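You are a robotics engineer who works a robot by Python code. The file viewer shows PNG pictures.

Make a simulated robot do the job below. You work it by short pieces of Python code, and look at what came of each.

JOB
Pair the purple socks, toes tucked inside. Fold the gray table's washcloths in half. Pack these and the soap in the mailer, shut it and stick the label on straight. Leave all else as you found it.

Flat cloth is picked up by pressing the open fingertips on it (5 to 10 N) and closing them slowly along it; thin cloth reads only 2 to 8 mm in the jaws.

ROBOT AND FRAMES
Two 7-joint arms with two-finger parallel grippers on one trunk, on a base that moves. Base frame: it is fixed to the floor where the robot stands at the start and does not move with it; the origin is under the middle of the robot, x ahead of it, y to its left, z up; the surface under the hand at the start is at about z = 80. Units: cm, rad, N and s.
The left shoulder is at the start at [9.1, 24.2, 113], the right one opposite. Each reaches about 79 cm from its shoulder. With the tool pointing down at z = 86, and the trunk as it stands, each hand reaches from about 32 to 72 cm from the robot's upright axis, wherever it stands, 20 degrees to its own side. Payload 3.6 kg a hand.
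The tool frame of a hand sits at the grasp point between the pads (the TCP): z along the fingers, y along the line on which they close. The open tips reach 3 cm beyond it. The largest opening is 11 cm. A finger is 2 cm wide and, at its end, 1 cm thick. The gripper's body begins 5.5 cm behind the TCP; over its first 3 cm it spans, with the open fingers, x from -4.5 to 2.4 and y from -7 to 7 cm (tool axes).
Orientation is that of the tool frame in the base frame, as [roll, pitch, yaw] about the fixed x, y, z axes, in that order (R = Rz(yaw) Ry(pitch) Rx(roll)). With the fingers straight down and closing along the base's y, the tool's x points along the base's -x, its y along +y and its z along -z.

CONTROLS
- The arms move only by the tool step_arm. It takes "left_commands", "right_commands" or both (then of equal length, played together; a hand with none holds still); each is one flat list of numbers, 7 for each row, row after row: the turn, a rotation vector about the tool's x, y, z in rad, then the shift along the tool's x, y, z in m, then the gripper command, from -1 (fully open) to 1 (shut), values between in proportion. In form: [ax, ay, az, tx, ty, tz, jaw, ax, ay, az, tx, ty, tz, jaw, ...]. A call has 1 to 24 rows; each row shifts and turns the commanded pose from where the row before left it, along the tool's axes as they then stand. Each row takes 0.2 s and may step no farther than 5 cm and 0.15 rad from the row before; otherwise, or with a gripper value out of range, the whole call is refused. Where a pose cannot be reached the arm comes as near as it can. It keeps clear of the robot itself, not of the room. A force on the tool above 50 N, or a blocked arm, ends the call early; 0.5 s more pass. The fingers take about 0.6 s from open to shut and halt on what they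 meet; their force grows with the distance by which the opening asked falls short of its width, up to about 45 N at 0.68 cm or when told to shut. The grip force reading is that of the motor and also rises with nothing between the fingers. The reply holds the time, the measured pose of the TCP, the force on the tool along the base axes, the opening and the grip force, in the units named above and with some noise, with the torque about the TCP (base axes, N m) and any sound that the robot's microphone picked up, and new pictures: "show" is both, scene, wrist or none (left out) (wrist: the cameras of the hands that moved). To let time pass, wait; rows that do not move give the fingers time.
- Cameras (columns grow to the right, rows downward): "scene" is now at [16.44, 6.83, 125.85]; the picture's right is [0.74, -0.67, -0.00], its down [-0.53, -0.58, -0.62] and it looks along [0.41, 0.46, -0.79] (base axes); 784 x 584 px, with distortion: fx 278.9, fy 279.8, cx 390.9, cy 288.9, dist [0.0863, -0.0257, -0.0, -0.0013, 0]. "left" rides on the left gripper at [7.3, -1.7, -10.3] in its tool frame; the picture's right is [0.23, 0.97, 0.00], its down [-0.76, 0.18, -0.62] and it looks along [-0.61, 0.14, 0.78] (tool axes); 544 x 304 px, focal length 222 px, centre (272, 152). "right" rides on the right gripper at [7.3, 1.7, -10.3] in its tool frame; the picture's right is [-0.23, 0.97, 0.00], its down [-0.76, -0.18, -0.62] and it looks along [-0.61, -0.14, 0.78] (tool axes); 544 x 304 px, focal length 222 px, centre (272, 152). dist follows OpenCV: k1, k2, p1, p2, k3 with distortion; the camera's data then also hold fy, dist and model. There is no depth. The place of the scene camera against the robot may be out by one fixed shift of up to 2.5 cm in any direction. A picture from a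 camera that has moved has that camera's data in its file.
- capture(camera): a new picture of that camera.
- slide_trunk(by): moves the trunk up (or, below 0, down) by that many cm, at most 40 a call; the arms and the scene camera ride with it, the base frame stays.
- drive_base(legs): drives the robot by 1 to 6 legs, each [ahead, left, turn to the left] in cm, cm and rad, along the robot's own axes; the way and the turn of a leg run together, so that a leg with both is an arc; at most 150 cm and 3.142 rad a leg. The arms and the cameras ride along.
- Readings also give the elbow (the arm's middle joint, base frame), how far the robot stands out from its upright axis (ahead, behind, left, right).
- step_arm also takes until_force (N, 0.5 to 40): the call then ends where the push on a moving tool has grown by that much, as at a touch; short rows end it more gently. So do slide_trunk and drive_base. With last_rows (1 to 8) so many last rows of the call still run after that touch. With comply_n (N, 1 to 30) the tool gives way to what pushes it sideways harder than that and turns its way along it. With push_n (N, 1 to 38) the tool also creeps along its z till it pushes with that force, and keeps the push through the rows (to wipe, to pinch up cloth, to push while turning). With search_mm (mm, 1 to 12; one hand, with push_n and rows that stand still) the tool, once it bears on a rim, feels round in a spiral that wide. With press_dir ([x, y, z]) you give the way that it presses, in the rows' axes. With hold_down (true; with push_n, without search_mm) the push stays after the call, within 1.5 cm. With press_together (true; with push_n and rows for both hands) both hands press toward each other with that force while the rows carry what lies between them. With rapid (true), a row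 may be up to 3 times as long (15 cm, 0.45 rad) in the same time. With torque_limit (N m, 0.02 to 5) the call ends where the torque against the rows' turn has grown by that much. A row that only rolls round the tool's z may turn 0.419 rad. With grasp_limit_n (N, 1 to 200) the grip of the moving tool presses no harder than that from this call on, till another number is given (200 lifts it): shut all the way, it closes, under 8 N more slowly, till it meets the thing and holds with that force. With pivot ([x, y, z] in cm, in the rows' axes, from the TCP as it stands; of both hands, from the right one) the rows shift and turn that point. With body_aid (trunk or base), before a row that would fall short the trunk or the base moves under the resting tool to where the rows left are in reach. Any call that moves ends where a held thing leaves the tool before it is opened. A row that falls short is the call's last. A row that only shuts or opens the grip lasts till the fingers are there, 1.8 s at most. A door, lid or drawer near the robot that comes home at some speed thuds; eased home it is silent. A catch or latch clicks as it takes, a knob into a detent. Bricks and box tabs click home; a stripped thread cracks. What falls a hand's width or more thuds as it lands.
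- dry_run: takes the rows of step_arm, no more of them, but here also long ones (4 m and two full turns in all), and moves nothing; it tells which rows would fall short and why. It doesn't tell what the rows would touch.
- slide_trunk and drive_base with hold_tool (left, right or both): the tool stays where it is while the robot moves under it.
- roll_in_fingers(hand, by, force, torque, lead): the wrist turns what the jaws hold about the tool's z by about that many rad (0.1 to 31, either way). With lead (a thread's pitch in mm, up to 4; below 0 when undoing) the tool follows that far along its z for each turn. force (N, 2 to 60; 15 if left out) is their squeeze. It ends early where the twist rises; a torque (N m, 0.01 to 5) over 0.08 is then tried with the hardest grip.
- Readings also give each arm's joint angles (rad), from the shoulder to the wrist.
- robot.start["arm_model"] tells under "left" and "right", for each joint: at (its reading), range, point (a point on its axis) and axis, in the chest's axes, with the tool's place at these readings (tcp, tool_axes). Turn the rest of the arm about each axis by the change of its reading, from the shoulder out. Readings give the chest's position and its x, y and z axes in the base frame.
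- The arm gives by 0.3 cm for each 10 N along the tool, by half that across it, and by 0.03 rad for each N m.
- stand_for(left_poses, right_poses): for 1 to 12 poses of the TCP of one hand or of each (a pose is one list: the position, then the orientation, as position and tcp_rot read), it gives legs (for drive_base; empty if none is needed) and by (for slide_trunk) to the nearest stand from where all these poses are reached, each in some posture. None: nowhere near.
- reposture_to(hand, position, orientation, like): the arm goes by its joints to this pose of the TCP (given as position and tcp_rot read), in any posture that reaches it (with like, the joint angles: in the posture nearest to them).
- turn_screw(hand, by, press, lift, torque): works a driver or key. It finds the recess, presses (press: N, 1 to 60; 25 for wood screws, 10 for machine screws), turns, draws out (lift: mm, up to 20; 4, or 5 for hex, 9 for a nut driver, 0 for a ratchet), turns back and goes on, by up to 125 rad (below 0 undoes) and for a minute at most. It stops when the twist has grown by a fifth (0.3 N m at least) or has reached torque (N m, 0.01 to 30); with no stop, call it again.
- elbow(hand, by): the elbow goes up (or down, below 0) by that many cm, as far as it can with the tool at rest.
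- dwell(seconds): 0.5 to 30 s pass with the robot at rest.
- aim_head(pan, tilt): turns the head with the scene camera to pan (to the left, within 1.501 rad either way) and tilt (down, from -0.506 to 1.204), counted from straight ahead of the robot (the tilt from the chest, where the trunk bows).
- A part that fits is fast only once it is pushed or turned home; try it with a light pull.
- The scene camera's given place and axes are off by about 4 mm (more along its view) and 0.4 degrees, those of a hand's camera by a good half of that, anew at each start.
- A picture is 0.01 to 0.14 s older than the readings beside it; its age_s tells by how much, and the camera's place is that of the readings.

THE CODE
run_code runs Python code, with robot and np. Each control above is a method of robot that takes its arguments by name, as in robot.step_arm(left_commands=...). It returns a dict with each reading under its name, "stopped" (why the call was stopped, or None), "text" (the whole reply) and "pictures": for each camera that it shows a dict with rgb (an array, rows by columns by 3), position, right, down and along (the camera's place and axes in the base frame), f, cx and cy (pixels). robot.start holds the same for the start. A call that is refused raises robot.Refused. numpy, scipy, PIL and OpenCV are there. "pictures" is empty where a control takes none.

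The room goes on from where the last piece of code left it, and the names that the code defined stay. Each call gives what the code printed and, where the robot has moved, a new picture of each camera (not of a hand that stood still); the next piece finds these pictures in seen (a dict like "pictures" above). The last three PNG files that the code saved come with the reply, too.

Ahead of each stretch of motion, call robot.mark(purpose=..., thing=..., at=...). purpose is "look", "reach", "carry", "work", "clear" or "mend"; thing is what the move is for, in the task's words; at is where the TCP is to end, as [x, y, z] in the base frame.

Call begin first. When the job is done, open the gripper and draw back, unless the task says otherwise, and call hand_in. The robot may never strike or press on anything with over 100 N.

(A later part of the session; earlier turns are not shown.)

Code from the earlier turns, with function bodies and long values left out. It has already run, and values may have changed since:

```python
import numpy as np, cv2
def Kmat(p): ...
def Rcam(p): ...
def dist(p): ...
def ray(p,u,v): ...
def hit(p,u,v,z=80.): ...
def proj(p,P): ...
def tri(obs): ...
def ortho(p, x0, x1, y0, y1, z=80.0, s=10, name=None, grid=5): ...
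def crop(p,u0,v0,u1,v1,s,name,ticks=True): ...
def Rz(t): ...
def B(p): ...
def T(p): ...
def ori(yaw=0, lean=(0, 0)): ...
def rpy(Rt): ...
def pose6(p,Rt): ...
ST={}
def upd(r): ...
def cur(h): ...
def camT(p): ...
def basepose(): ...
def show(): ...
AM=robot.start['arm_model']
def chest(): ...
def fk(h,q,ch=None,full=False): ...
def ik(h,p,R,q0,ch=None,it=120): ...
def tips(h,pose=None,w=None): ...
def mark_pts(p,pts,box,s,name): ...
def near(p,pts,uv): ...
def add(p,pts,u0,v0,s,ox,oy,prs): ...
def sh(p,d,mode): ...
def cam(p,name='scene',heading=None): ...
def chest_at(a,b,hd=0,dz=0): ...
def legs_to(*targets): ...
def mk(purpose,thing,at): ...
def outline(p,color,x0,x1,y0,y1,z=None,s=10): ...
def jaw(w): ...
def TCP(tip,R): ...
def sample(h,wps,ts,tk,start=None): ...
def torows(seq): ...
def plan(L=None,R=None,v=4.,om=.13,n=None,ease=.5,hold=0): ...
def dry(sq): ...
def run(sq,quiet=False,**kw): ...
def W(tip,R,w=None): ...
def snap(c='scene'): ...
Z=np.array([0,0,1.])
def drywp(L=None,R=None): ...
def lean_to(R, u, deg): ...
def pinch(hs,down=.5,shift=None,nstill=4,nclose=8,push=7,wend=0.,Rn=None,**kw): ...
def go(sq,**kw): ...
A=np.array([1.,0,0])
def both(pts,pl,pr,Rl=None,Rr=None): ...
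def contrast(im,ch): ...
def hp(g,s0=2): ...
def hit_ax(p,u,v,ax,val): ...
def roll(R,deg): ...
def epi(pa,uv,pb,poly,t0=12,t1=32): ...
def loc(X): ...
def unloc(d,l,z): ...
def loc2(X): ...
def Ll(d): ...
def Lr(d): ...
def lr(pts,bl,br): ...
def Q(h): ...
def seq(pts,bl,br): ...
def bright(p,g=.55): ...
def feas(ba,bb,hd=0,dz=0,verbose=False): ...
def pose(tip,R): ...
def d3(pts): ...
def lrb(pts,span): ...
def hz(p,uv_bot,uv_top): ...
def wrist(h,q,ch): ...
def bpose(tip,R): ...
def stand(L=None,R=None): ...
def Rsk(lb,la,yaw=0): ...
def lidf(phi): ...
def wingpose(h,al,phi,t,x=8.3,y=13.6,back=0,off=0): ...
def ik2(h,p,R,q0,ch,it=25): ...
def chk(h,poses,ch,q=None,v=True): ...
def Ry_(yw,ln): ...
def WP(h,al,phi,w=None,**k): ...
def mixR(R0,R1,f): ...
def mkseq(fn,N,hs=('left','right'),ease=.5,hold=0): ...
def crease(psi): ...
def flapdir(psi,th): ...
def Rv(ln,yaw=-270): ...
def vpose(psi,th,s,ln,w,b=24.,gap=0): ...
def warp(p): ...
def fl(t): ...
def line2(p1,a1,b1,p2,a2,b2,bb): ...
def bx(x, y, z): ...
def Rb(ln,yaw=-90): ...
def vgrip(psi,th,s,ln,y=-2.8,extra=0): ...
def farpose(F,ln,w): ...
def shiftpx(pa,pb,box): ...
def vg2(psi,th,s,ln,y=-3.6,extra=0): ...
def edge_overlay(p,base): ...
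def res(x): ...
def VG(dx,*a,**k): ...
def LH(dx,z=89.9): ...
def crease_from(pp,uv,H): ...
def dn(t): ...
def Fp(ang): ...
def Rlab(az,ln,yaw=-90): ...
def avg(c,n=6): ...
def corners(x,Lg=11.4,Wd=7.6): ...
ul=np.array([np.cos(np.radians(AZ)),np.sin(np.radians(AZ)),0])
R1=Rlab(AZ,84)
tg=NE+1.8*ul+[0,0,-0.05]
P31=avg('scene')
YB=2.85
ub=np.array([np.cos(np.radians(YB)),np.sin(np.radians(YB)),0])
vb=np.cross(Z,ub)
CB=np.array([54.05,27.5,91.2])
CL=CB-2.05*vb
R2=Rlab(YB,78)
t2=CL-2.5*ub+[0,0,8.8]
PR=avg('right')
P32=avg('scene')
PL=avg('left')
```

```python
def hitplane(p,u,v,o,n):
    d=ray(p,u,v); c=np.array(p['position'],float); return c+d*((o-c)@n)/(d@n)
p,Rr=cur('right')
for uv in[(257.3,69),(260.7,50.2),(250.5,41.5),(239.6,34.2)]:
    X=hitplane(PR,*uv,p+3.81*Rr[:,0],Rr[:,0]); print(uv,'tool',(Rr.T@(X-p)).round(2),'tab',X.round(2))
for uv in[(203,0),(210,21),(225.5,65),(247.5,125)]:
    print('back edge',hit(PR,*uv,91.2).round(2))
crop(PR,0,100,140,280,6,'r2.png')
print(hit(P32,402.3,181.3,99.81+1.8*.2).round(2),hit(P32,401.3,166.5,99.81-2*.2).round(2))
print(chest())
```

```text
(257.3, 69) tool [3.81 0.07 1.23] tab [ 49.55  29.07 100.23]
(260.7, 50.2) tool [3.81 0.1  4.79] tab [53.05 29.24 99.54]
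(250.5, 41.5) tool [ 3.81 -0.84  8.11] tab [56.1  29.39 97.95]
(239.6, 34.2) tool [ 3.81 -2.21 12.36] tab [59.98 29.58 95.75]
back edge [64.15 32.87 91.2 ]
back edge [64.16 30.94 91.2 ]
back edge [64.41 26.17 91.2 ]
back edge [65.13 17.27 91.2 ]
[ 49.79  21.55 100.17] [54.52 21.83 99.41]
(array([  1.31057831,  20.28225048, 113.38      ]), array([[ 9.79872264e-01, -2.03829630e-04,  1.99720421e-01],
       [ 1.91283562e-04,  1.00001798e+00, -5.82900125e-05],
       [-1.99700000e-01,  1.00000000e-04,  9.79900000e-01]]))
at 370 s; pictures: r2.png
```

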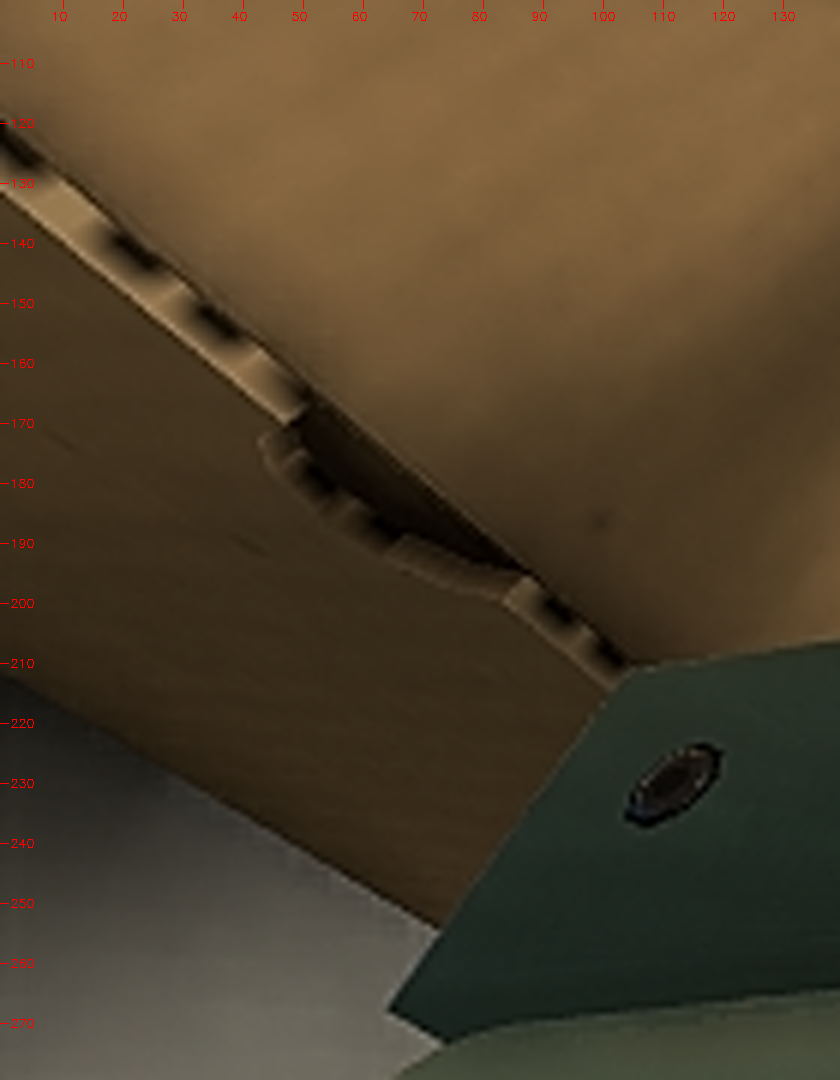

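```python
f1=hit(PR,0,130,91.2); f2=hit(PR,101,214.5,91.2); print('front edge',f1.round(2),f2.round(2),np.degrees(np.arctan2(f2[0]-f1[0],f1[1]-f2[1])))
print('notch',((hit(PR,48,170,91.2)+hit(PR,83.5,199.5,91.2))/2).round(2),'scene notch',hit(P31,366.7,253.3,91.2).round(2))
def handpts(h,tip,R,w=0):
    P=[]
    for x in(-1,1):
        for z in np.linspace(3,-5.5,6):
            th=1 if z>1.2 else 2.1
            for y in(-(w/2+th),w/2+th): P.append((x,y,z))
    for x in np.linspace(-4.5,2.6,4):
        for y in np.linspace(-7.2,7.2,7):
            for z in(-5.5,-8,-11): P.append((x,y,z))
    sy=-1.7 if h=='left' else 1.7
    for dx in(-2,0,2.5):
        for dy in(-2.3,0,2.3):
            for dz in(-3.5,-1,1): P.append((7.3+dx,sy+dy,-10.3+dz))
    for t in np.linspace(0,6.28,12):
        for z in(-13,-17,-21): P.append((5*np.cos(t),5*np.sin(t),z))
    return TCP(tip,R)+np.array(P)@R.T
from scipy.spatial.distance import cdist
R3=Rlab(YB,73); FE=CL+5.7*ub
t3=FE-9.36*ub+[0,0,1.75]
for yaw,az,ln in[(-45,-25,10),(-35,-40,10),(-60,-25,8),(3,3,4),(3,3,8)]:
    RL=lean_to(ori(yaw),np.array([np.cos(np.radians(az)),np.sin(np.radians(az)),0]),ln); tl=CL+3.8*ub
    d=cdist(handpts('left',tl,RL),handpts('right',t3,R3)).min(); print(yaw,az,ln,'clear',d.round(1),'max a',handpts('left',tl,RL)[:,0].max().round(1))
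    chk('left',[(tl+[0,0,6],RL),(tl,RL)],chest())
```

```text
front edge [43.5  29.99 91.2 ] [43.82 24.23 91.2 ] 3.255915732846837
notch [43.7  26.64 91.2 ] scene notch [43.6  26.87 91.2 ]
-45 -25 10 clear 3.5 max a 64.8
   left [57.9 25.6 97.2] e 0.0 0.0 q [ 1.86  0.2  -1.53  1.09  2.12 -1.83  0.68] marg 0.6 1 d 54.4 el [ 34.  48. 116.]
   left [57.9 25.6 91.2] e 0.0 0.0 q [ 1.73  0.21 -1.5   1.11  1.97 -1.75  0.66] marg 0.61 1 d 54.1 el [ 34.  48. 112.]
-35 -40 10 clear 2.5 max a 64.6
   left [57.9 25.6 97.2] e 0.0 0.0 q [ 1.86  0.21 -1.52  1.07  2.15 -1.81  0.82] marg 0.61 1 d 54.6 el [ 34.  48. 116.]
   left [57.9 25.6 91.2] e 0.0 0.0 q [ 1.73  0.22 -1.5   1.09  2.   -1.73  0.79] marg 0.62 1 d 54.3 el [ 34.  48. 112.]
-60 -25 8 clear 3.2 max a 65.3
   left [57.9 25.6 97.2] e 0.0 0.0 q [ 1.85  0.17 -1.5   1.03  2.14 -1.89  0.42] marg 0.57 1 d 55.2 el [ 34.  47. 116.]
   left [57.9 25.6 91.2] e 0.0 0.0 q [ 1.73  0.18 -1.49  1.05  2.   -1.8   0.39] marg 0.58 1 d 54.8 el [ 34.  47. 112.]
3 3 4 clear 2.9 max a 62.2
   left [57.9 25.6 97.2] e 0.0 0.0 q [ 1.9   0.08 -1.59  0.88  2.25 -1.94  1.48] marg 0.48 1 d 56.8 el [ 34.  44. 117.]
   left [57.9 25.6 91.2] e 0.0 0.0 q [ 1.76  0.1  -1.54  0.91  2.09 -1.87  1.46] marg 0.5 1 d 56.5 el [ 35.  45. 113.]
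3 3 8 clear 2.1 max a 61.6
   left [57.9 25.6 97.2] e 0.0 0.0 q [ 1.91  0.13 -1.62  1.01  2.19 -1.86  1.52] marg 0.53 1 d 55.4 el [ 34.  46. 117.]
   left [57.9 25.6 91.2] e 0.0 0.0 q [ 1.77  0.14 -1.58  1.03  2.02 -1.79  1.51] marg 0.55 1 d 55.0 el [ 34.  46. 113.]
at 370 s; pictures: none, as the robot has not moved
```

```python
YB=3.0
ub=np.array([np.cos(np.radians(YB)),np.sin(np.radians(YB)),0]); vb=np.cross(Z,ub)
CL=np.array([54.25,25.28,91.2]); FE=CL+5.7*ub; R3=Rlab(YB,73)
RL=lean_to(ori(-45),np.array([np.cos(np.radians(-25)),np.sin(np.radians(-25)),0]),8); tl=CL+3.8*ub+[-0.05,0.15,0]
RLm=mixR(cur('left')[1],RL,.55)
t3=FE-9.4*ub+[0,0,1.85]
mk('carry','label',TCP(t3,R3))
sq=plan(R=[W(FE-8.3*ub+[0,0,6.2],R3,0),W(FE-8.35*ub+[0,0,4.8],R3,0),W(FE-9.1*ub+[0,0,3.2],R3,0),W(t3,R3,0)],
        L=[W((56.5,40,100.5),RLm,0.6),W((57.6,33,99),mixR(cur('left')[1],RL,.8),0),W((57.9,28.3,97),mixR(cur('left')[1],RL,.95),0),W(tl+[0,0.3,3.5],RL,0)],v=2.6,om=.1,hold=2)
print(min(cdist(handpts('left',a[0]+3*a[1][:,2],a[1]),handpts('right',b[0]+3*b[1][:,2],b[1])).min() for a,b in zip(sq['left'],sq['right'])))
go(sq)
PR=avg('right'); crop(PR,130,0,360,200,5,'r1.png')
PL=avg('left'); crop(PL,0,0,544,304,2,'l1.png')
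```

```text
5.073306685964852
  left tip [57.99 26.04 94.66] err [-0.02  0.12 -0.04] 0.005 F [ 0.1 -0.3  0. ] w 0.0 g 9.0 el [ 34.  48. 115.]
  right tip [50.53 25.11 93.07] err [-0.02  0.01  0.02] 0.005 F [ 0.6  0.9 -0.3] w 0.0 g 44.3 el [ 32.  -5. 100.]
  rows 14 t 373.2 stopped None ["left joints allow a turn about the tool's z of: [3.84, -2.793]", "right joints allow a turn about the tool's z of: [3.316, -1.396]"]
at 373 s; pictures: scene, right, left, r1.png, l1.png
```

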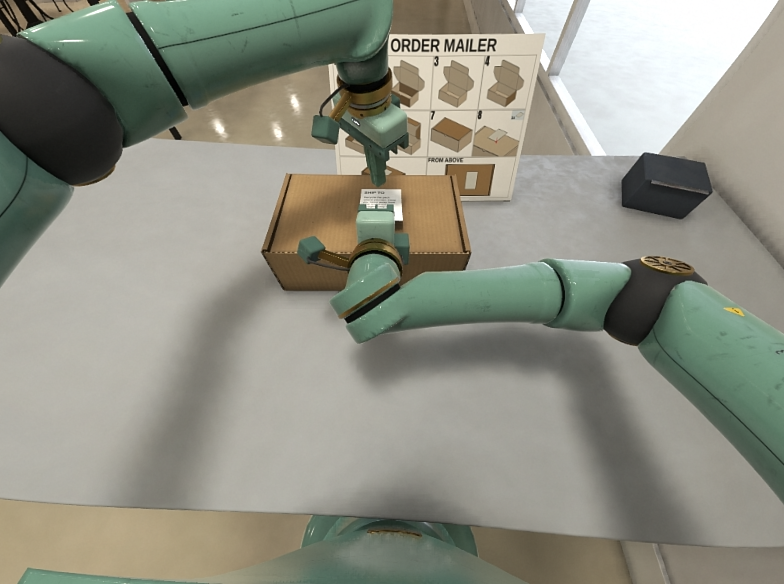

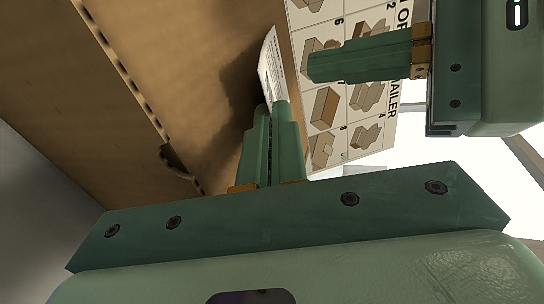

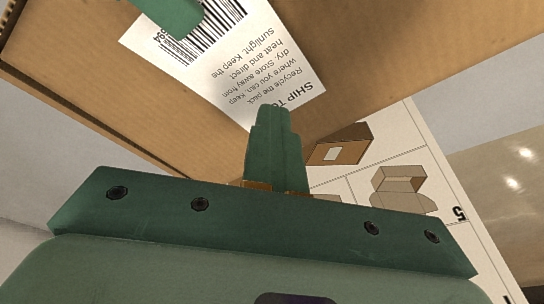

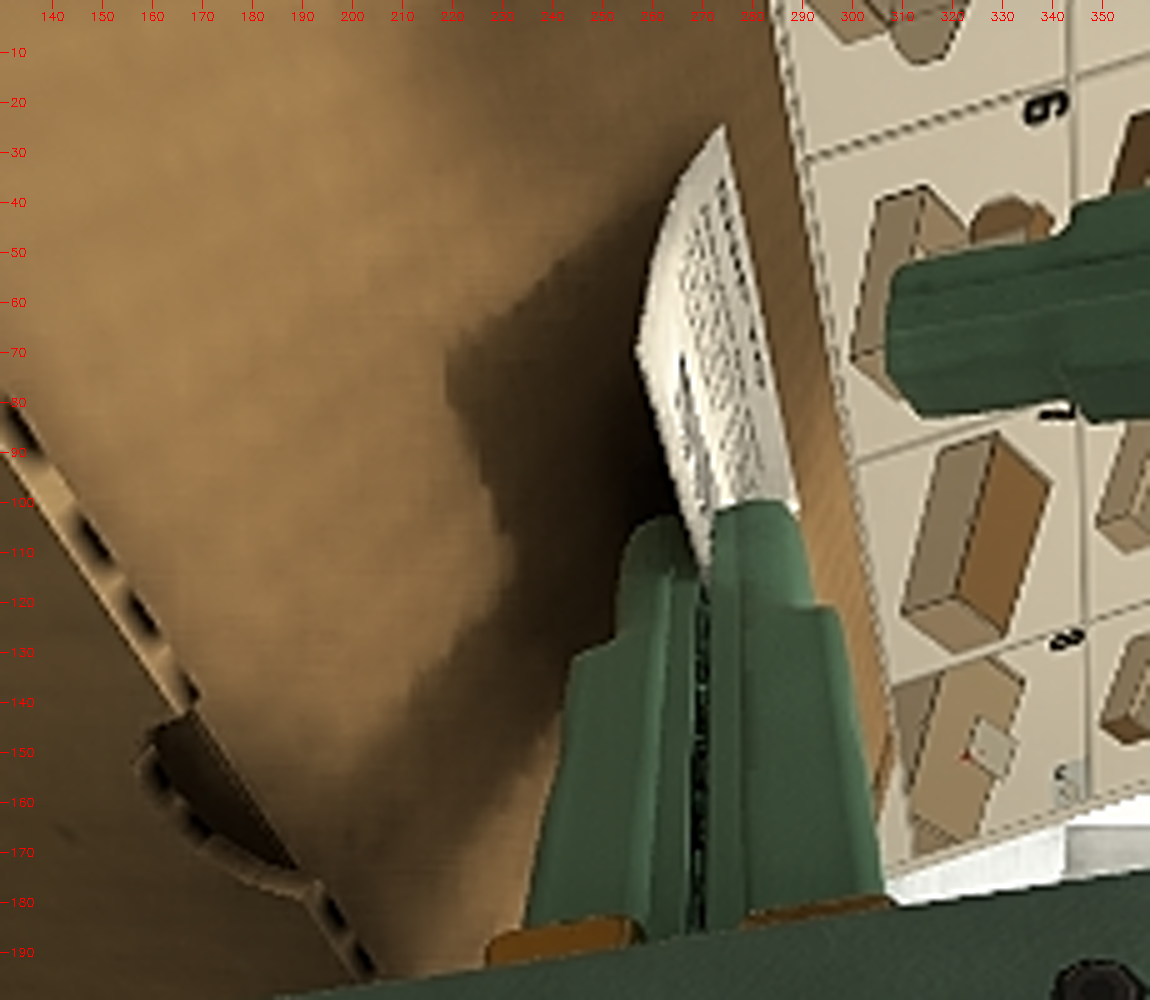

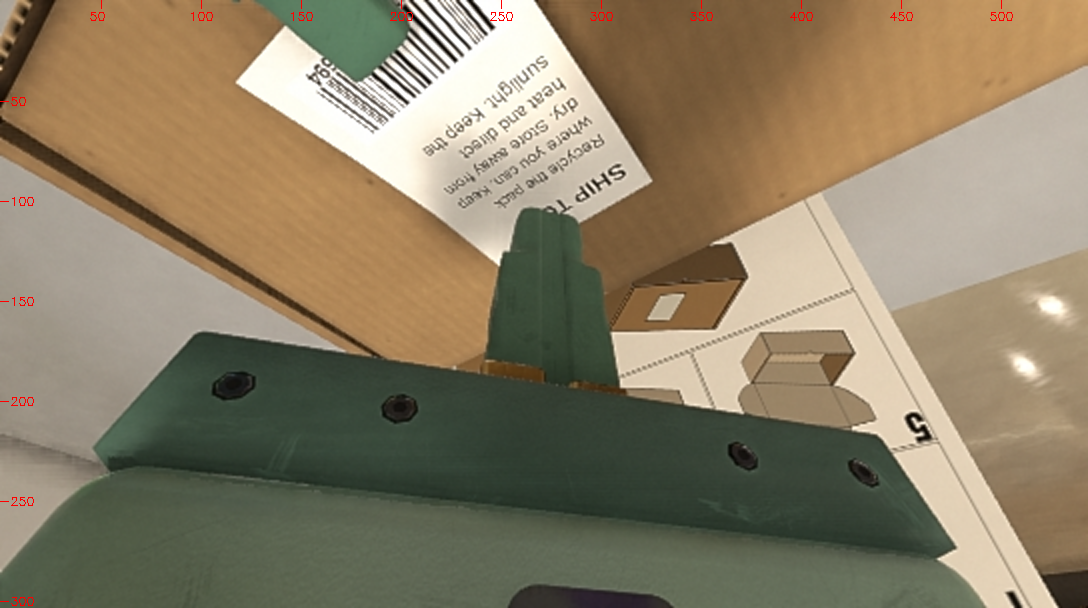

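```python
P33=avg('scene')
_=ortho(P33,40,70,5,50,z=91.2,s=24,name='o1.png',grid=2)
_=ortho(PL,42,68,8,46,z=91.2,s=26,name='o2.png',grid=2)
def ang(p1,p2): return np.degrees(np.arctan2(p2[0]-p1[0],p1[1]-p2[1]))
a1,a2=hit(PL,325.7,90,91.2),hit(PL,290.5,111,91.2); print('label far edge',a1.round(2),a2.round(2),ang(a1,a2))
a1,a2=hit(PL,543,32.5,91.2),hit(PL,306,143,91.2); print('lid back edge',a1.round(2),a2.round(2),ang(a1,a2))
```

```text
label far edge [60.34 29.57 91.2 ] [60.63 26.24 91.2 ] 5.026446527150797
lid back edge [64.02 43.37 91.2 ] [64.84 25.69 91.2 ] 2.679839239300015
at 373 s; pictures: o1.png, o2.png
```

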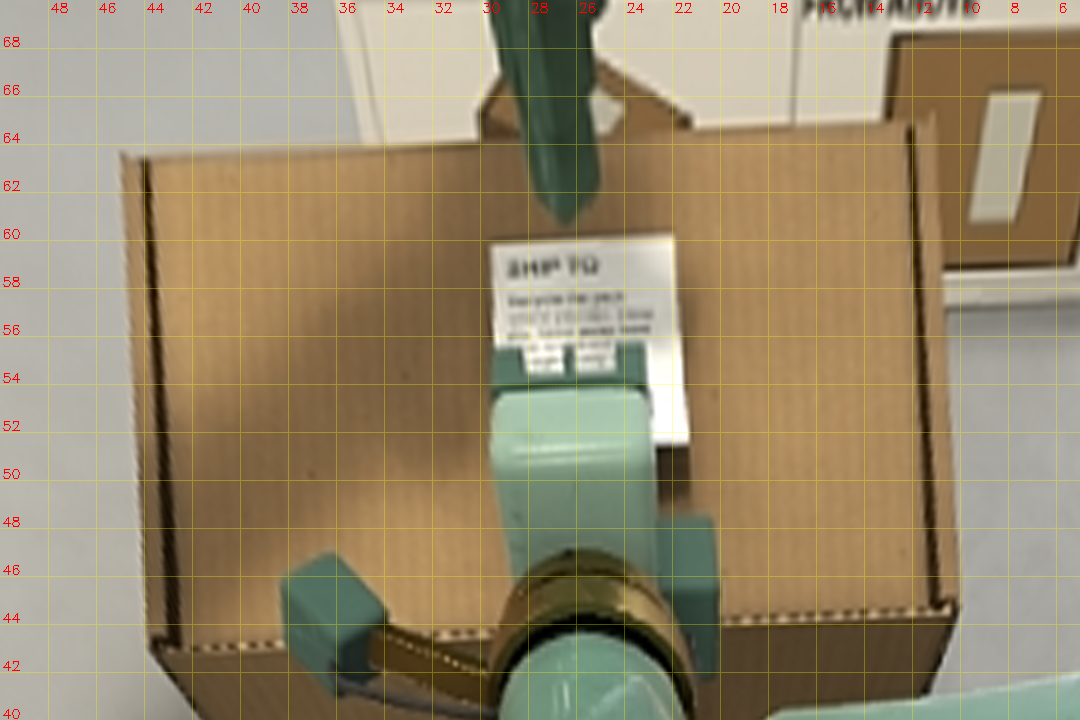

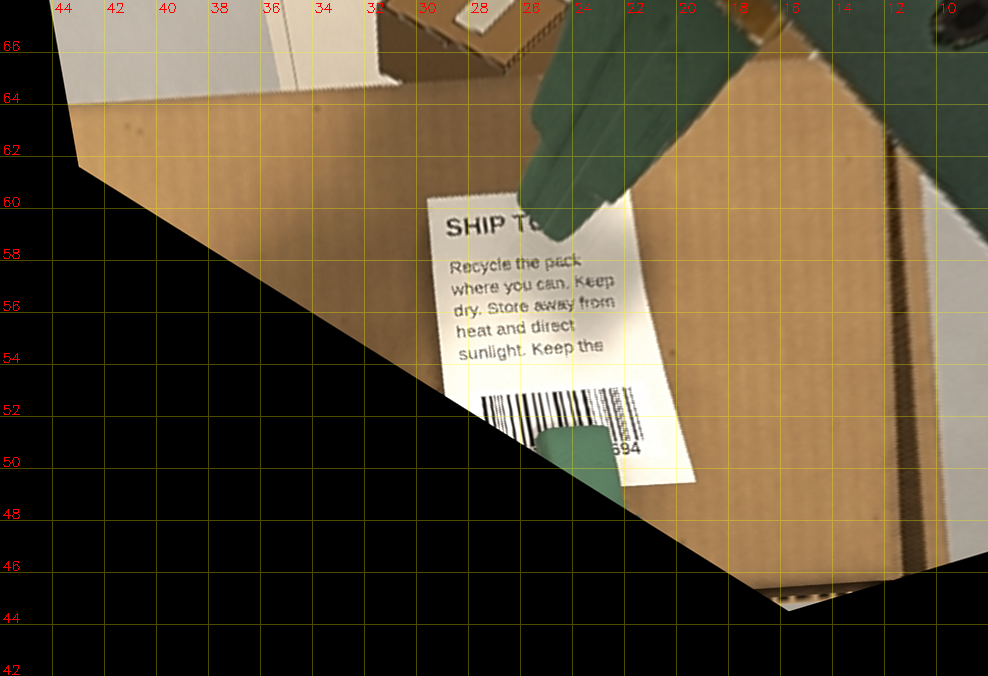

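```python
tl=np.array([58.45,25.55,91.2])
mk('work','label',TCP(tl,RL))
r=go(plan(L=[W(tl+[0,0,1.2],RL,0),W(tl+[0,0,-0.9],RL,0)],v=0.45,ease=0),until_force=6)
r=upd(robot.dwell(seconds=0.6)); show()
PR=avg('right'); crop(PR,100,0,360,220,4,'r1.png')
PL=avg('left'); crop(PL,0,0,544,304,2,'l1.png')
```

```text
left tip [58.48 25.48 91.42] err [ 0.02 -0.08  1.12] 0.006 F [ 0.3 -0.3  0. ] w 0.0 g 8.9 el [ 34.  46. 113.]
  rows 10 t 375.6 stopped stopped in row 10 (left hand): the force on the tool changed by as much as was asked; the commanded pose now lies on the row's line, as far along as the tool got ["left joints allow a turn about the tool's z of: [3.665, -2.793]", "stopped in row 10 (left hand): the force on the tool changed by as much as was asked; the commanded pose now lies on the row's line, as far along as the tool got"]
left p [58.1  25.64 94.41] z [ 0.13 -0.05 -0.99] y [0.71 0.71 0.05] F [ 0.4 -0.2  0.1] w 0.0 g 8.6 q [ 1.79  0.16 -1.59  1.01  2.06 -1.73  0.6 ] el [ 34.  46. 113.]
right p [47.66 24.93 93.98] z [ 0.95  0.05 -0.29] y [0.29 0.02 0.96] F [ 1.5  0.6 -0.5] w 0.0 g 44.7 q [ 1.33  0.13 -1.6   1.86  0.56 -2.08 -2.45] el [ 32.  -5. 100.]
base [-5.9620e+00  2.0374e+01 -3.0000e-03] chest [  1.3  20.3 113.4] clock 376.2 stopped None
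at 376 s; pictures: scene, left, r1.png, l1.png
```

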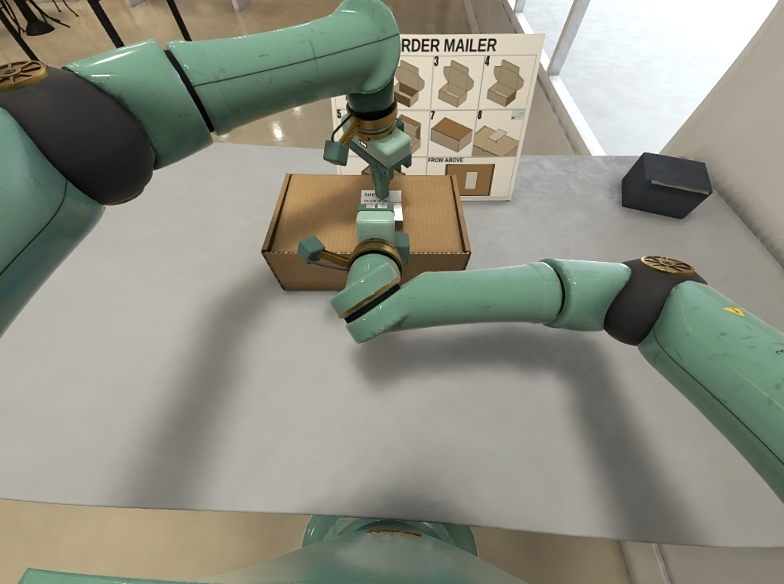

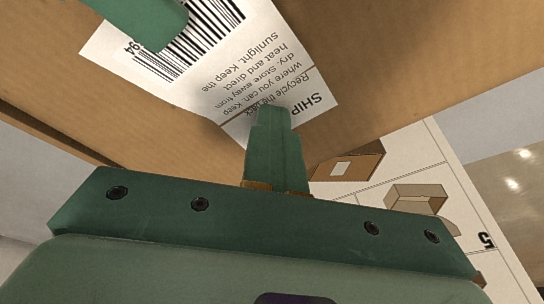

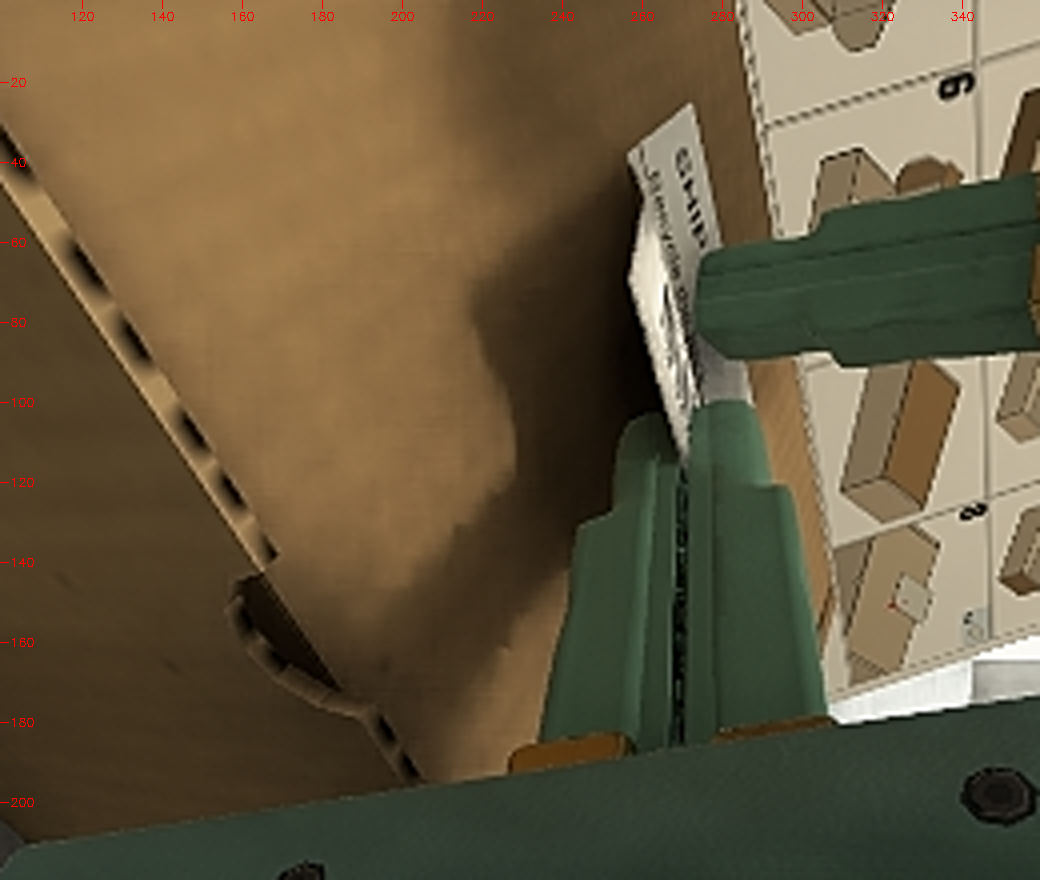

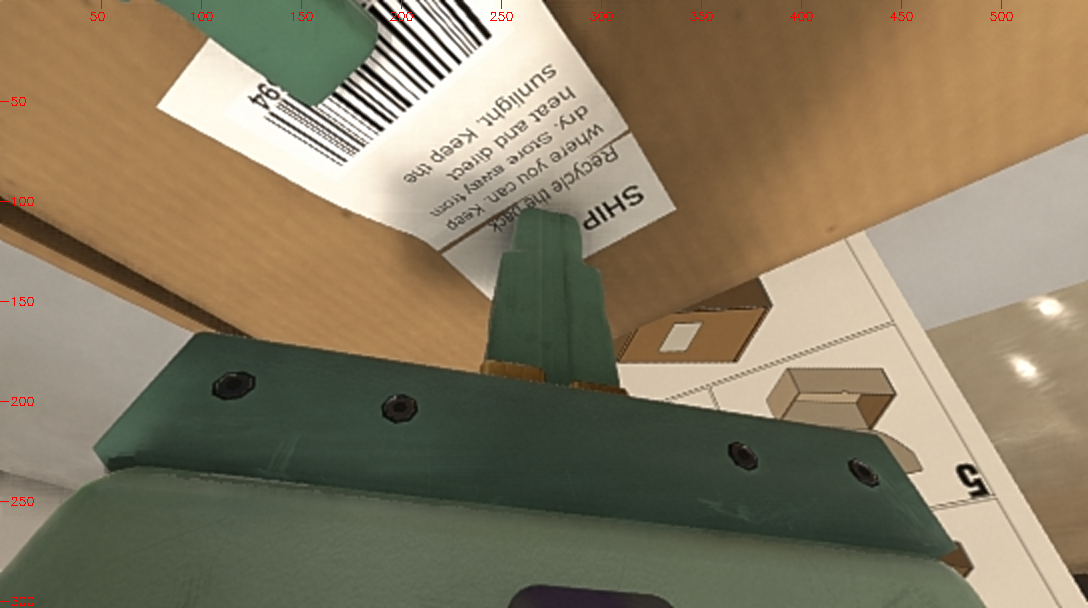

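```python
p,Rr=cur('right'); tr=p+3*Rr[:,2]
mk('clear','label',TCP(tr-4.2*R3[:,2],R3))
pl,Rl=cur('left')
run(plan(R=[W(tr+[0,0,.1],R3,1.3)],L=[(pl+[0,0,-0.08],Rl,0)],n=1,hold=2))
go(plan(R=[W(tr-4.2*R3[:,2]+[0,0,-.1],R3,1.3)],v=1.0),until_force=3)
show()
PR=avg('right'); crop(PR,100,0,360,220,4,'r1.png')
PL=avg('left'); crop(PL,0,0,544,304,2,'l1.png')
```

```text
left tip [58.44 25.57 91.41] err [-0.04  0.08  0.05] 0.002 F [0.  1.5 2.8] w 0.0 g 8.6 el [ 34.  46. 113.]
  right tip [50.51 25.13 93.21] err [-0.02  0.03  0.01] 0.006 F [ 0.4  0.7 -0.3] w 1.3 g 0.1 el [ 32.  -5. 100.]
  rows 3 t 377.4 stopped None ["left joints allow a turn about the tool's z of: [3.665, -2.793]", "right joints allow a turn about the tool's z of: [3.316, -1.396]"]
  right tip [46.54 24.82 94.15] err [ 0.03 -0.05 -0.07] 0.006 F [ 1.1  0.8 -0.4] w 1.3 g 0.1 el [30. -5. 97.]
  rows 5 t 380.2 stopped None ["right joints allow a turn about the tool's z of: [3.142, -1.396]"]
left p [58.06 25.71 94.37] z [ 0.13 -0.05 -0.99] y [0.71 0.71 0.05] F [-0.6  1.4  3.5] w 0.0 g 9.1 q [ 1.79  0.16 -1.59  1.01  2.06 -1.73  0.6 ] el [ 34.  46. 113.]
right p [43.68 24.67 95.03] z [ 0.95  0.05 -0.29] y [0.29 0.01 0.96] F [ 1.1  0.8 -0.4] w 1.3 g 0.1 q [ 1.24  0.12 -1.55  1.99  0.59 -2.28 -2.42] el [30. -5. 97.]
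base [-5.9620e+00  2.0374e+01 -3.0000e-03] chest [  1.3  20.3 113.4] clock 380.2 stopped None
at 380 s; pictures: scene, right, r1.png, l1.png
```

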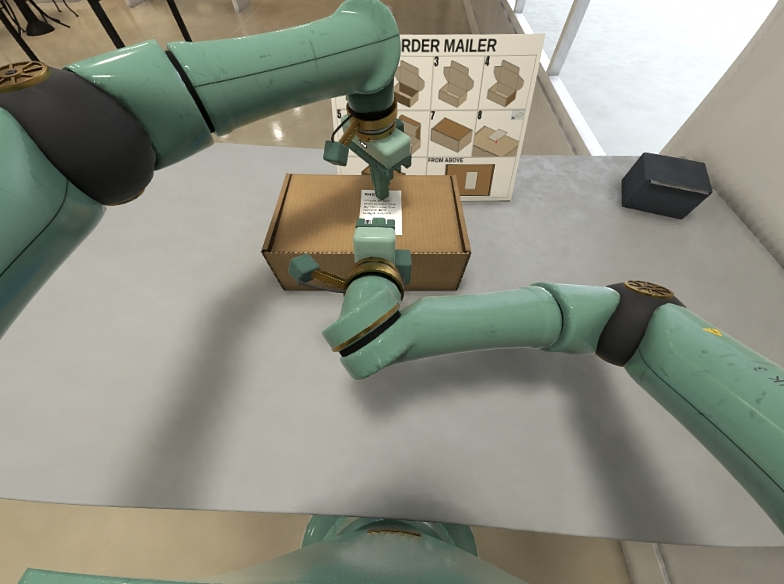

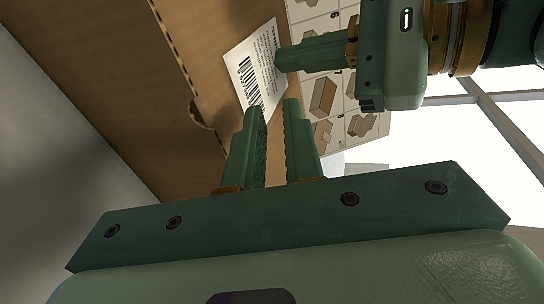

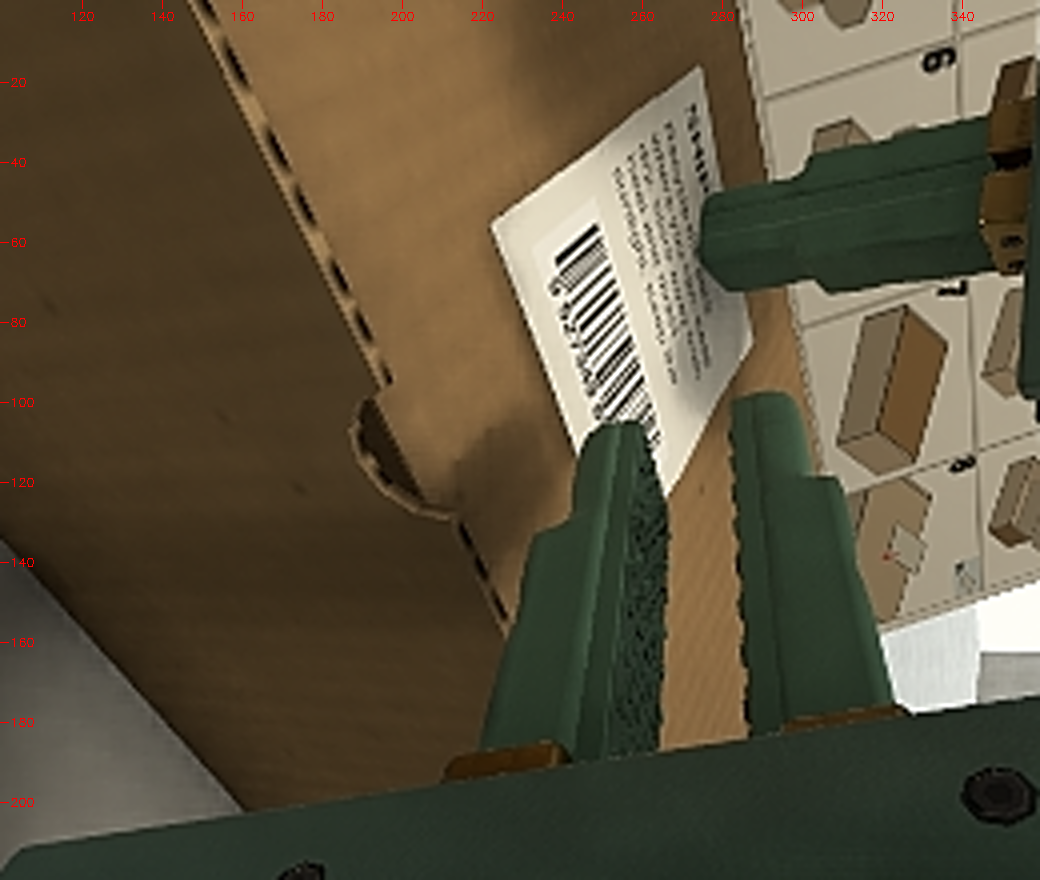

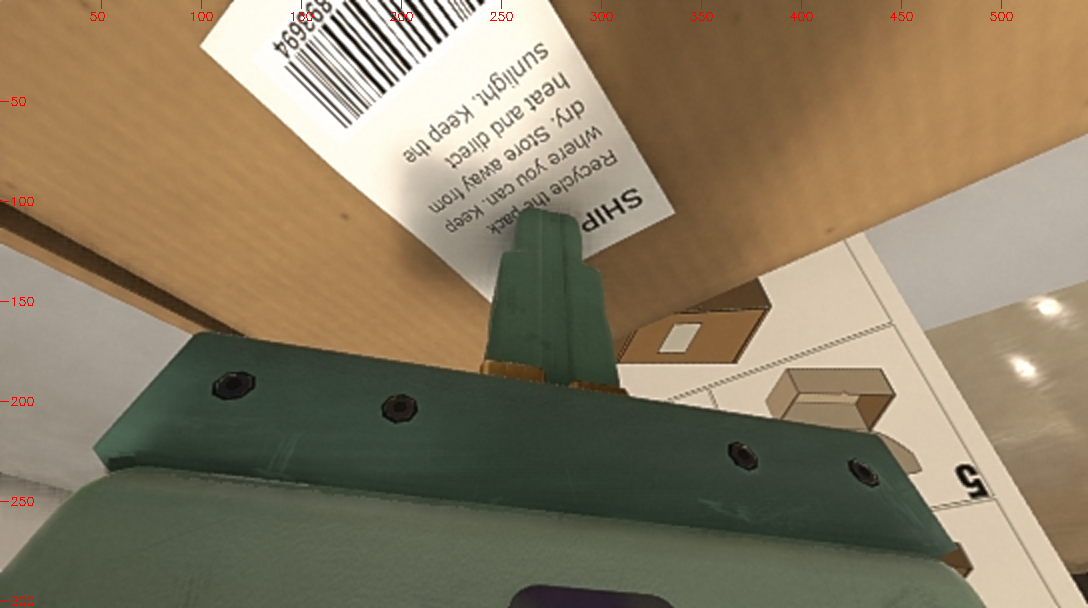

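```python
for nm,uv in[('far-left',(337.5,105.5)),('crease left',(315,65.5)),('crease right',(220,125.5)),('near-right',(99.5,22.8)),('right edge',(245,149)),('left edge',(265.5,0)),('far edge',(291.5,130))]:
    print(nm,hit(PL,*uv,91.15).round(2))
_=ortho(PL,42,68,8,46,z=91.1,s=26,name='o2.png',grid=2)
```

```text
far-left [60.26 29.55 91.15]
crease left [56.89 29.41 91.15]
crease right [57.29 21.82 91.15]
near-right [49.07 21.24 91.15]
right edge [60.19 21.87 91.15]
left edge [52.68 28.74 91.15]
far edge [60.47 25.93 91.15]
at 380 s; pictures: o2.png
```

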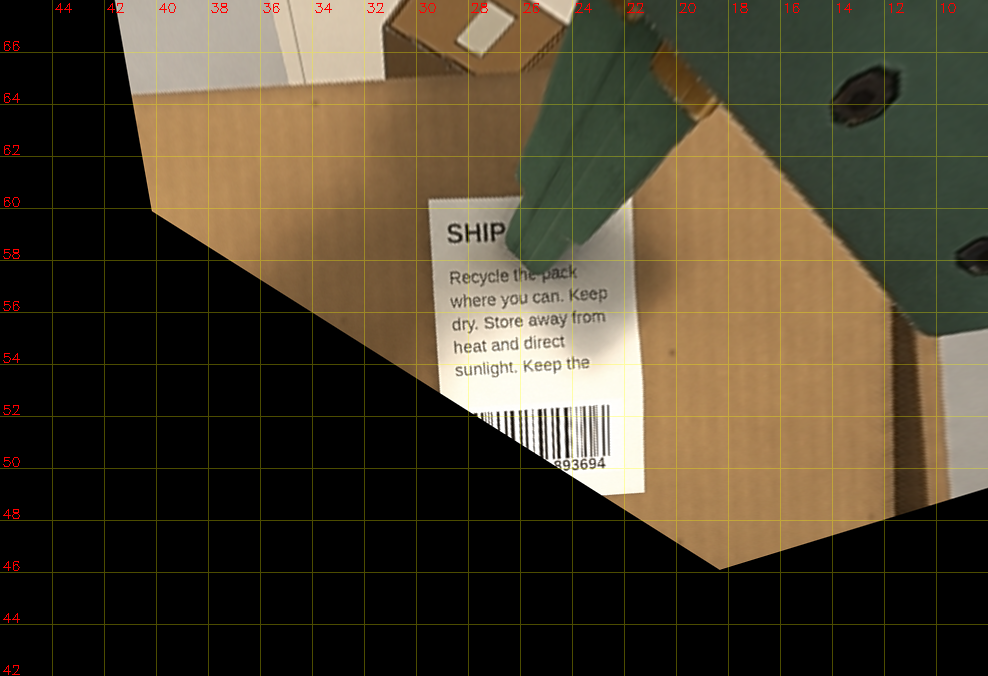

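```python
cL=np.array([54.75,25.4,91.2])
s2_=cL+[-0.1,0,0]; s1_=cL-3.85*ub
tr_end=np.array([55,-12,102.]); Rend=Rlab(-8,66)
mk('clear','label',TCP(tr_end,Rend))
sq=plan(R=[W((46.6,19,97),Rlab(2,72),1.5),W((51,4,101),Rlab(-3,69),4),W(tr_end,Rend,11)],
        L=[W((58.0,25.55,92.6),RL,0),W((55.6,25.45,92.9),RL,0),W(s2_+[0,0,1.1],RL,0)],v=3.6,om=.12)
print(min(cdist(handpts('left',a[0]+3*a[1][:,2],a[1]),handpts('right',b[0]+3*b[1][:,2],b[1],b[2])).min() for a,b in zip(sq['left'],sq['right'])))
go(sq)
mk('work','label',TCP(s2_,RL))
r=go(plan(L=[W(s2_+[0,0,-1.0],RL,0)],v=0.2,ease=0),until_force=8)
r=upd(robot.dwell(seconds=0.5)); show()
PL=avg('left'); crop(PL,0,0,544,304,2,'l1.png')
```

```text
4.023362070559523
  left tip [54.67 25.36 92.24] err [ 0.01 -0.04 -0.06] 0.007 F [ 0.1 -0.   0.1] w 0.0 g 9.0 el [ 34.  50. 114.]
  right tip [ 54.92 -12.08 102.03] err [-0.08 -0.08  0.03] 0.002 F [ 0.7  0.4 -0.2] w 10.97 g 0.1 el [ 17. -32. 109.]
  rows 11 t 383.0 stopped None ["left joints allow a turn about the tool's z of: [4.014, -2.793]", "right joints allow a turn about the tool's z of: [6.283, 0.0]"]
  left tip [54.69 25.32 91.24] err [ 0.04 -0.08  1.04] 0.002 F [ 0.6 -0.4  1.8] w 0.0 g 8.6 el [ 34.  49. 114.]
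  rows 11 t 385.4 stopped stopped in row 9 (left hand): the force on the tool changed by as much as was asked; the commanded pose now lies on the row's line, as far along as the tool got ["left joints allow a turn about the tool's z of: [4.014, -2.793]", "stopped in row 9 (left hand): the force on the tool changed by as much as was asked; the commanded pose now lies on the row's line, as far along as the tool got"]
left p [54.27 25.54 94.22] z [ 0.13 -0.06 -0.99] y [0.71 0.71 0.05] F [ 1.1 -0.1  1.9] w 0.0 g 9.4 q [ 1.8   0.26 -1.61  1.27  2.05 -1.72  0.76] el [ 34.  50. 114.]
right p [ 52.22 -11.7  103.21] z [ 0.91 -0.13 -0.41] y [ 0.4  -0.06  0.91] F [ 0.7  0.5 -0.3] w 10.97 g 0.0 q [ 1.42  1.19 -1.24  2.21  0.79 -1.44 -2.99] el [ 17. -32. 109.]
base [-5.9620e+00  2.0374e+01 -3.0000e-03] chest [  1.3  20.3 113.4] clock 385.9 stopped None
at 386 s; pictures: scene, right, left, l1.png
```

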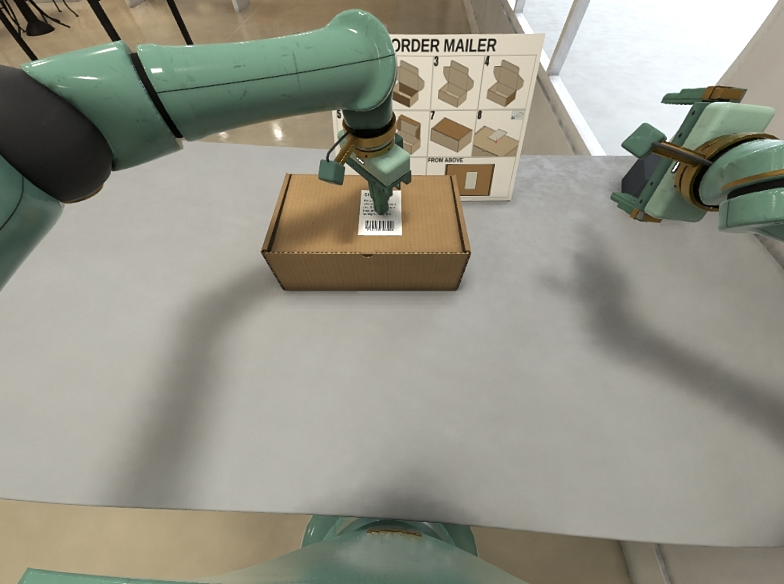

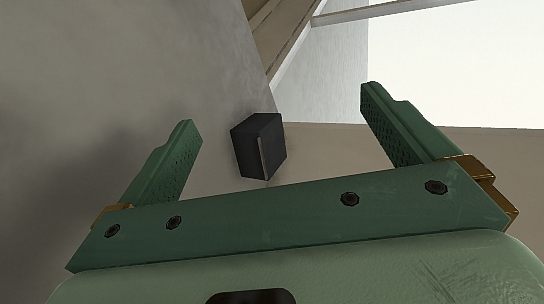

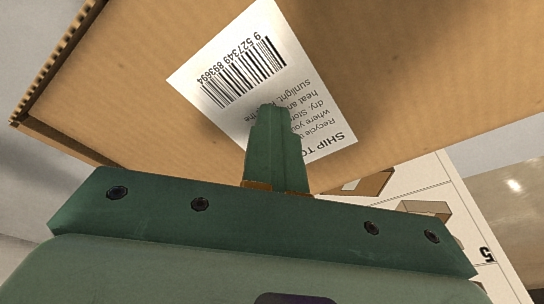

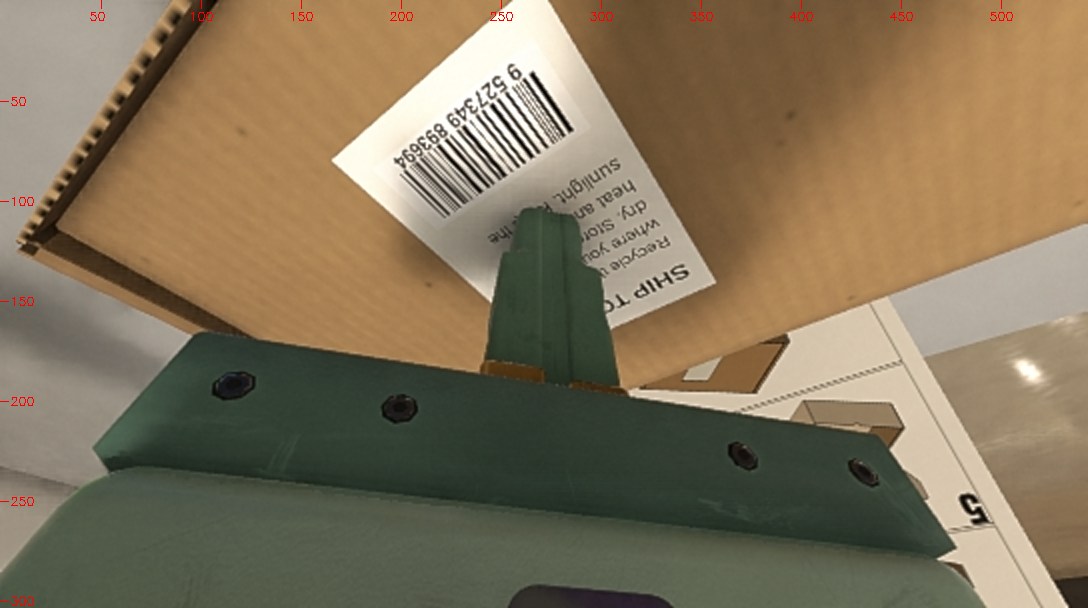

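```python
def hold_press(n=7,rows=4):
    r=upd(robot.step_arm(left_commands=[0,0,0,0,0,0,1]*rows,push_n=n)); p,Rr=cur('left')
    print('press tip',(p+3*Rr[:,2]).round(2),'F',T(ST['left_force']).round(1),r['stopped'],ST['clock'])
hold_press()
mk('work','label',TCP(s1_,RL))
go(plan(L=[W(s2_+[-0.4,0,1.1],RL,0),W(s1_+[0.8,0,1.3],RL,0),W(s1_+[0,0,0.5],RL,0)],v=1.3))
r=go(plan(L=[W(s1_+[0,0,-0.8],RL,0)],v=0.3,ease=0),until_force=4)
hold_press()
PL=avg('left'); crop(PL,0,0,544,304,2,'l1.png')
```

```text
press tip [54.62 25.36 91.24] F [-0.8  0.7  7.8] None 386.8
  left tip [50.98 25.16 91.36] err [ 0.07 -0.04 -0.34] 0.001 F [ 0.3 -0.2 -0.1] w 0.0 g 9.7 el [ 34.  52. 114.]
  rows 4 t 388.0 stopped None ["left joints allow a turn about the tool's z of: [4.363, -2.618]"]
  left tip [50.93 25.14 91.1 ] err [ 0.03 -0.06  0.7 ] 0.002 F [ 0.1 -0.3  1.2] w 0.0 g 9.4 el [ 34.  52. 114.]
  rows 4 t 389.2 stopped stopped in row 4 (left hand): the force on the tool changed by as much as was asked; the commanded pose now lies on the row's line, as far along as the tool got ["left joints allow a turn about the tool's z of: [4.363, -2.618]", "stopped in row 4 (left hand): the force on the tool changed by as much as was asked; the commanded pose now lies on the row's line, as far along as the tool got"]
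press tip [50.94 25.15 91.09] F [-1.   0.4  8.2] None 390.1
at 390 s; pictures: scene, left, l1.png
```

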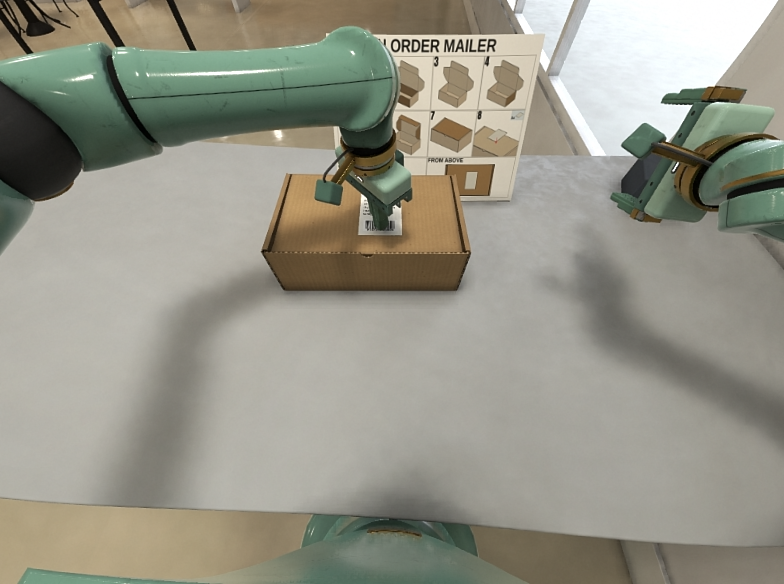

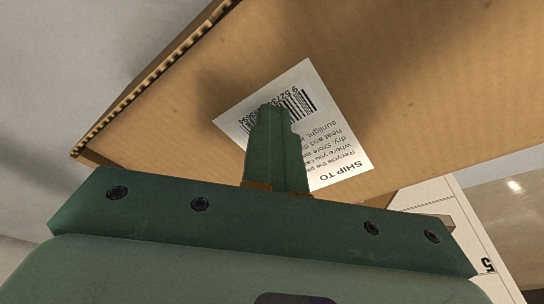

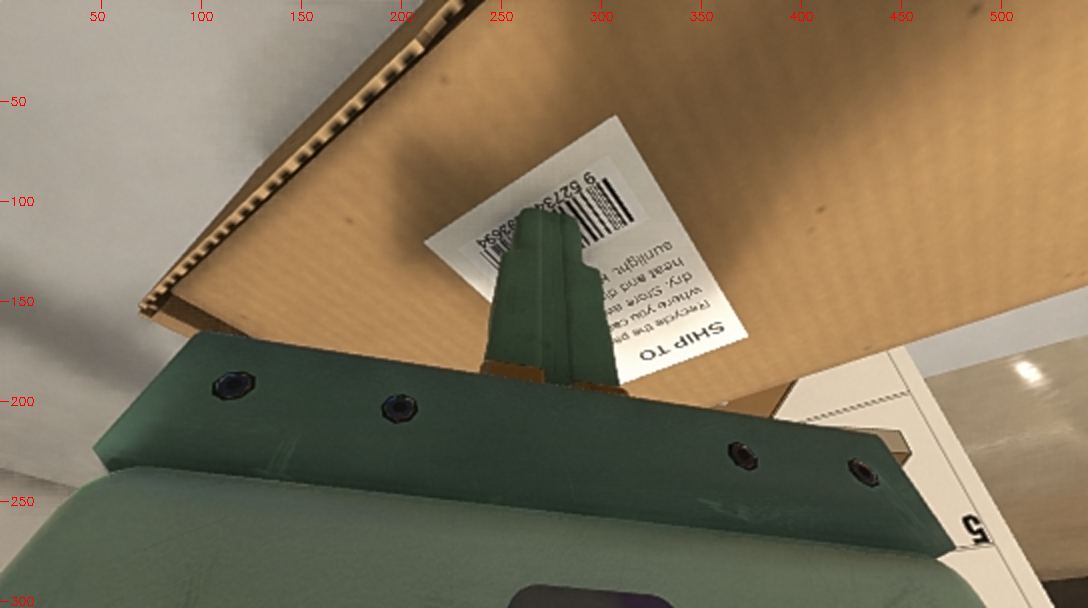

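```python
s3_=cL+4.1*ub
mk('work','label',TCP(s3_,RL))
go(plan(L=[W(s1_+[0.6,0,1.3],RL,0),W(s3_+[-1.2,0,1.9],RL,0),W(s3_+[0,0,0.9],RL,0)],v=2.0))
r=go(plan(L=[W(s3_+[0,0,-0.5],RL,0)],v=0.3,ease=0),until_force=4)
hold_press()
tend=np.array([50,55,106.]); RLe=lean_to(ori(-20),A,12)
mk('clear','label',TCP(tend,RLe))
go(plan(L=[W(s3_+[-0.3,0.5,4],RL,0),W((55,37,101.5),mixR(RL,RLe,.4),5),W(tend,RLe,11)],v=3.6,hold=1))
P34=avg('scene'); crop(P34,250,160,485,300,5,'c1.png',ticks=False)
_=ortho(P34,40,70,5,50,z=91.0,s=24,name='o1.png',grid=2)
```

```text
left tip [58.89 25.64 91.77] err [ 0.06  0.02 -0.33] 0.009 F [ 0.  -0.3  0. ] w 0.0 g 8.6 el [ 34.  46. 113.]
  rows 6 t 391.8 stopped None ["left joints allow a turn about the tool's z of: [3.665, -2.793]"]
  left tip [58.87 25.63 91.42] err [0.04 0.02 0.72] 0.004 F [ 0.1 -0.6  0.5] w 0.0 g 9.5 el [ 34.  46. 113.]
  rows 4 t 393.0 stopped stopped in row 4 (left hand): the force on the tool changed by as much as was asked; the commanded pose now lies on the row's line, as far along as the tool got ["left joints allow a turn about the tool's z of: [3.665, -2.793]", "stopped in row 4 (left hand): the force on the tool changed by as much as was asked; the commanded pose now lies on the row's line, as far along as the tool got"]
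press tip [58.87 25.64 91.42] F [-1.   0.4  7.9] None 394.0
  left tip [ 49.95  55.   105.54] err [-0.07  0.01 -0.46] 0.008 F [ 0.3 -0.2 -0.2] w 11.0 g 0.1 el [ 21.  69. 119.]
  rows 12 t 396.8 stopped None ["left joints allow a turn about the tool's z of: [4.363, -2.443]"]
at 397 s; pictures: scene, left, c1.png, o1.png
```

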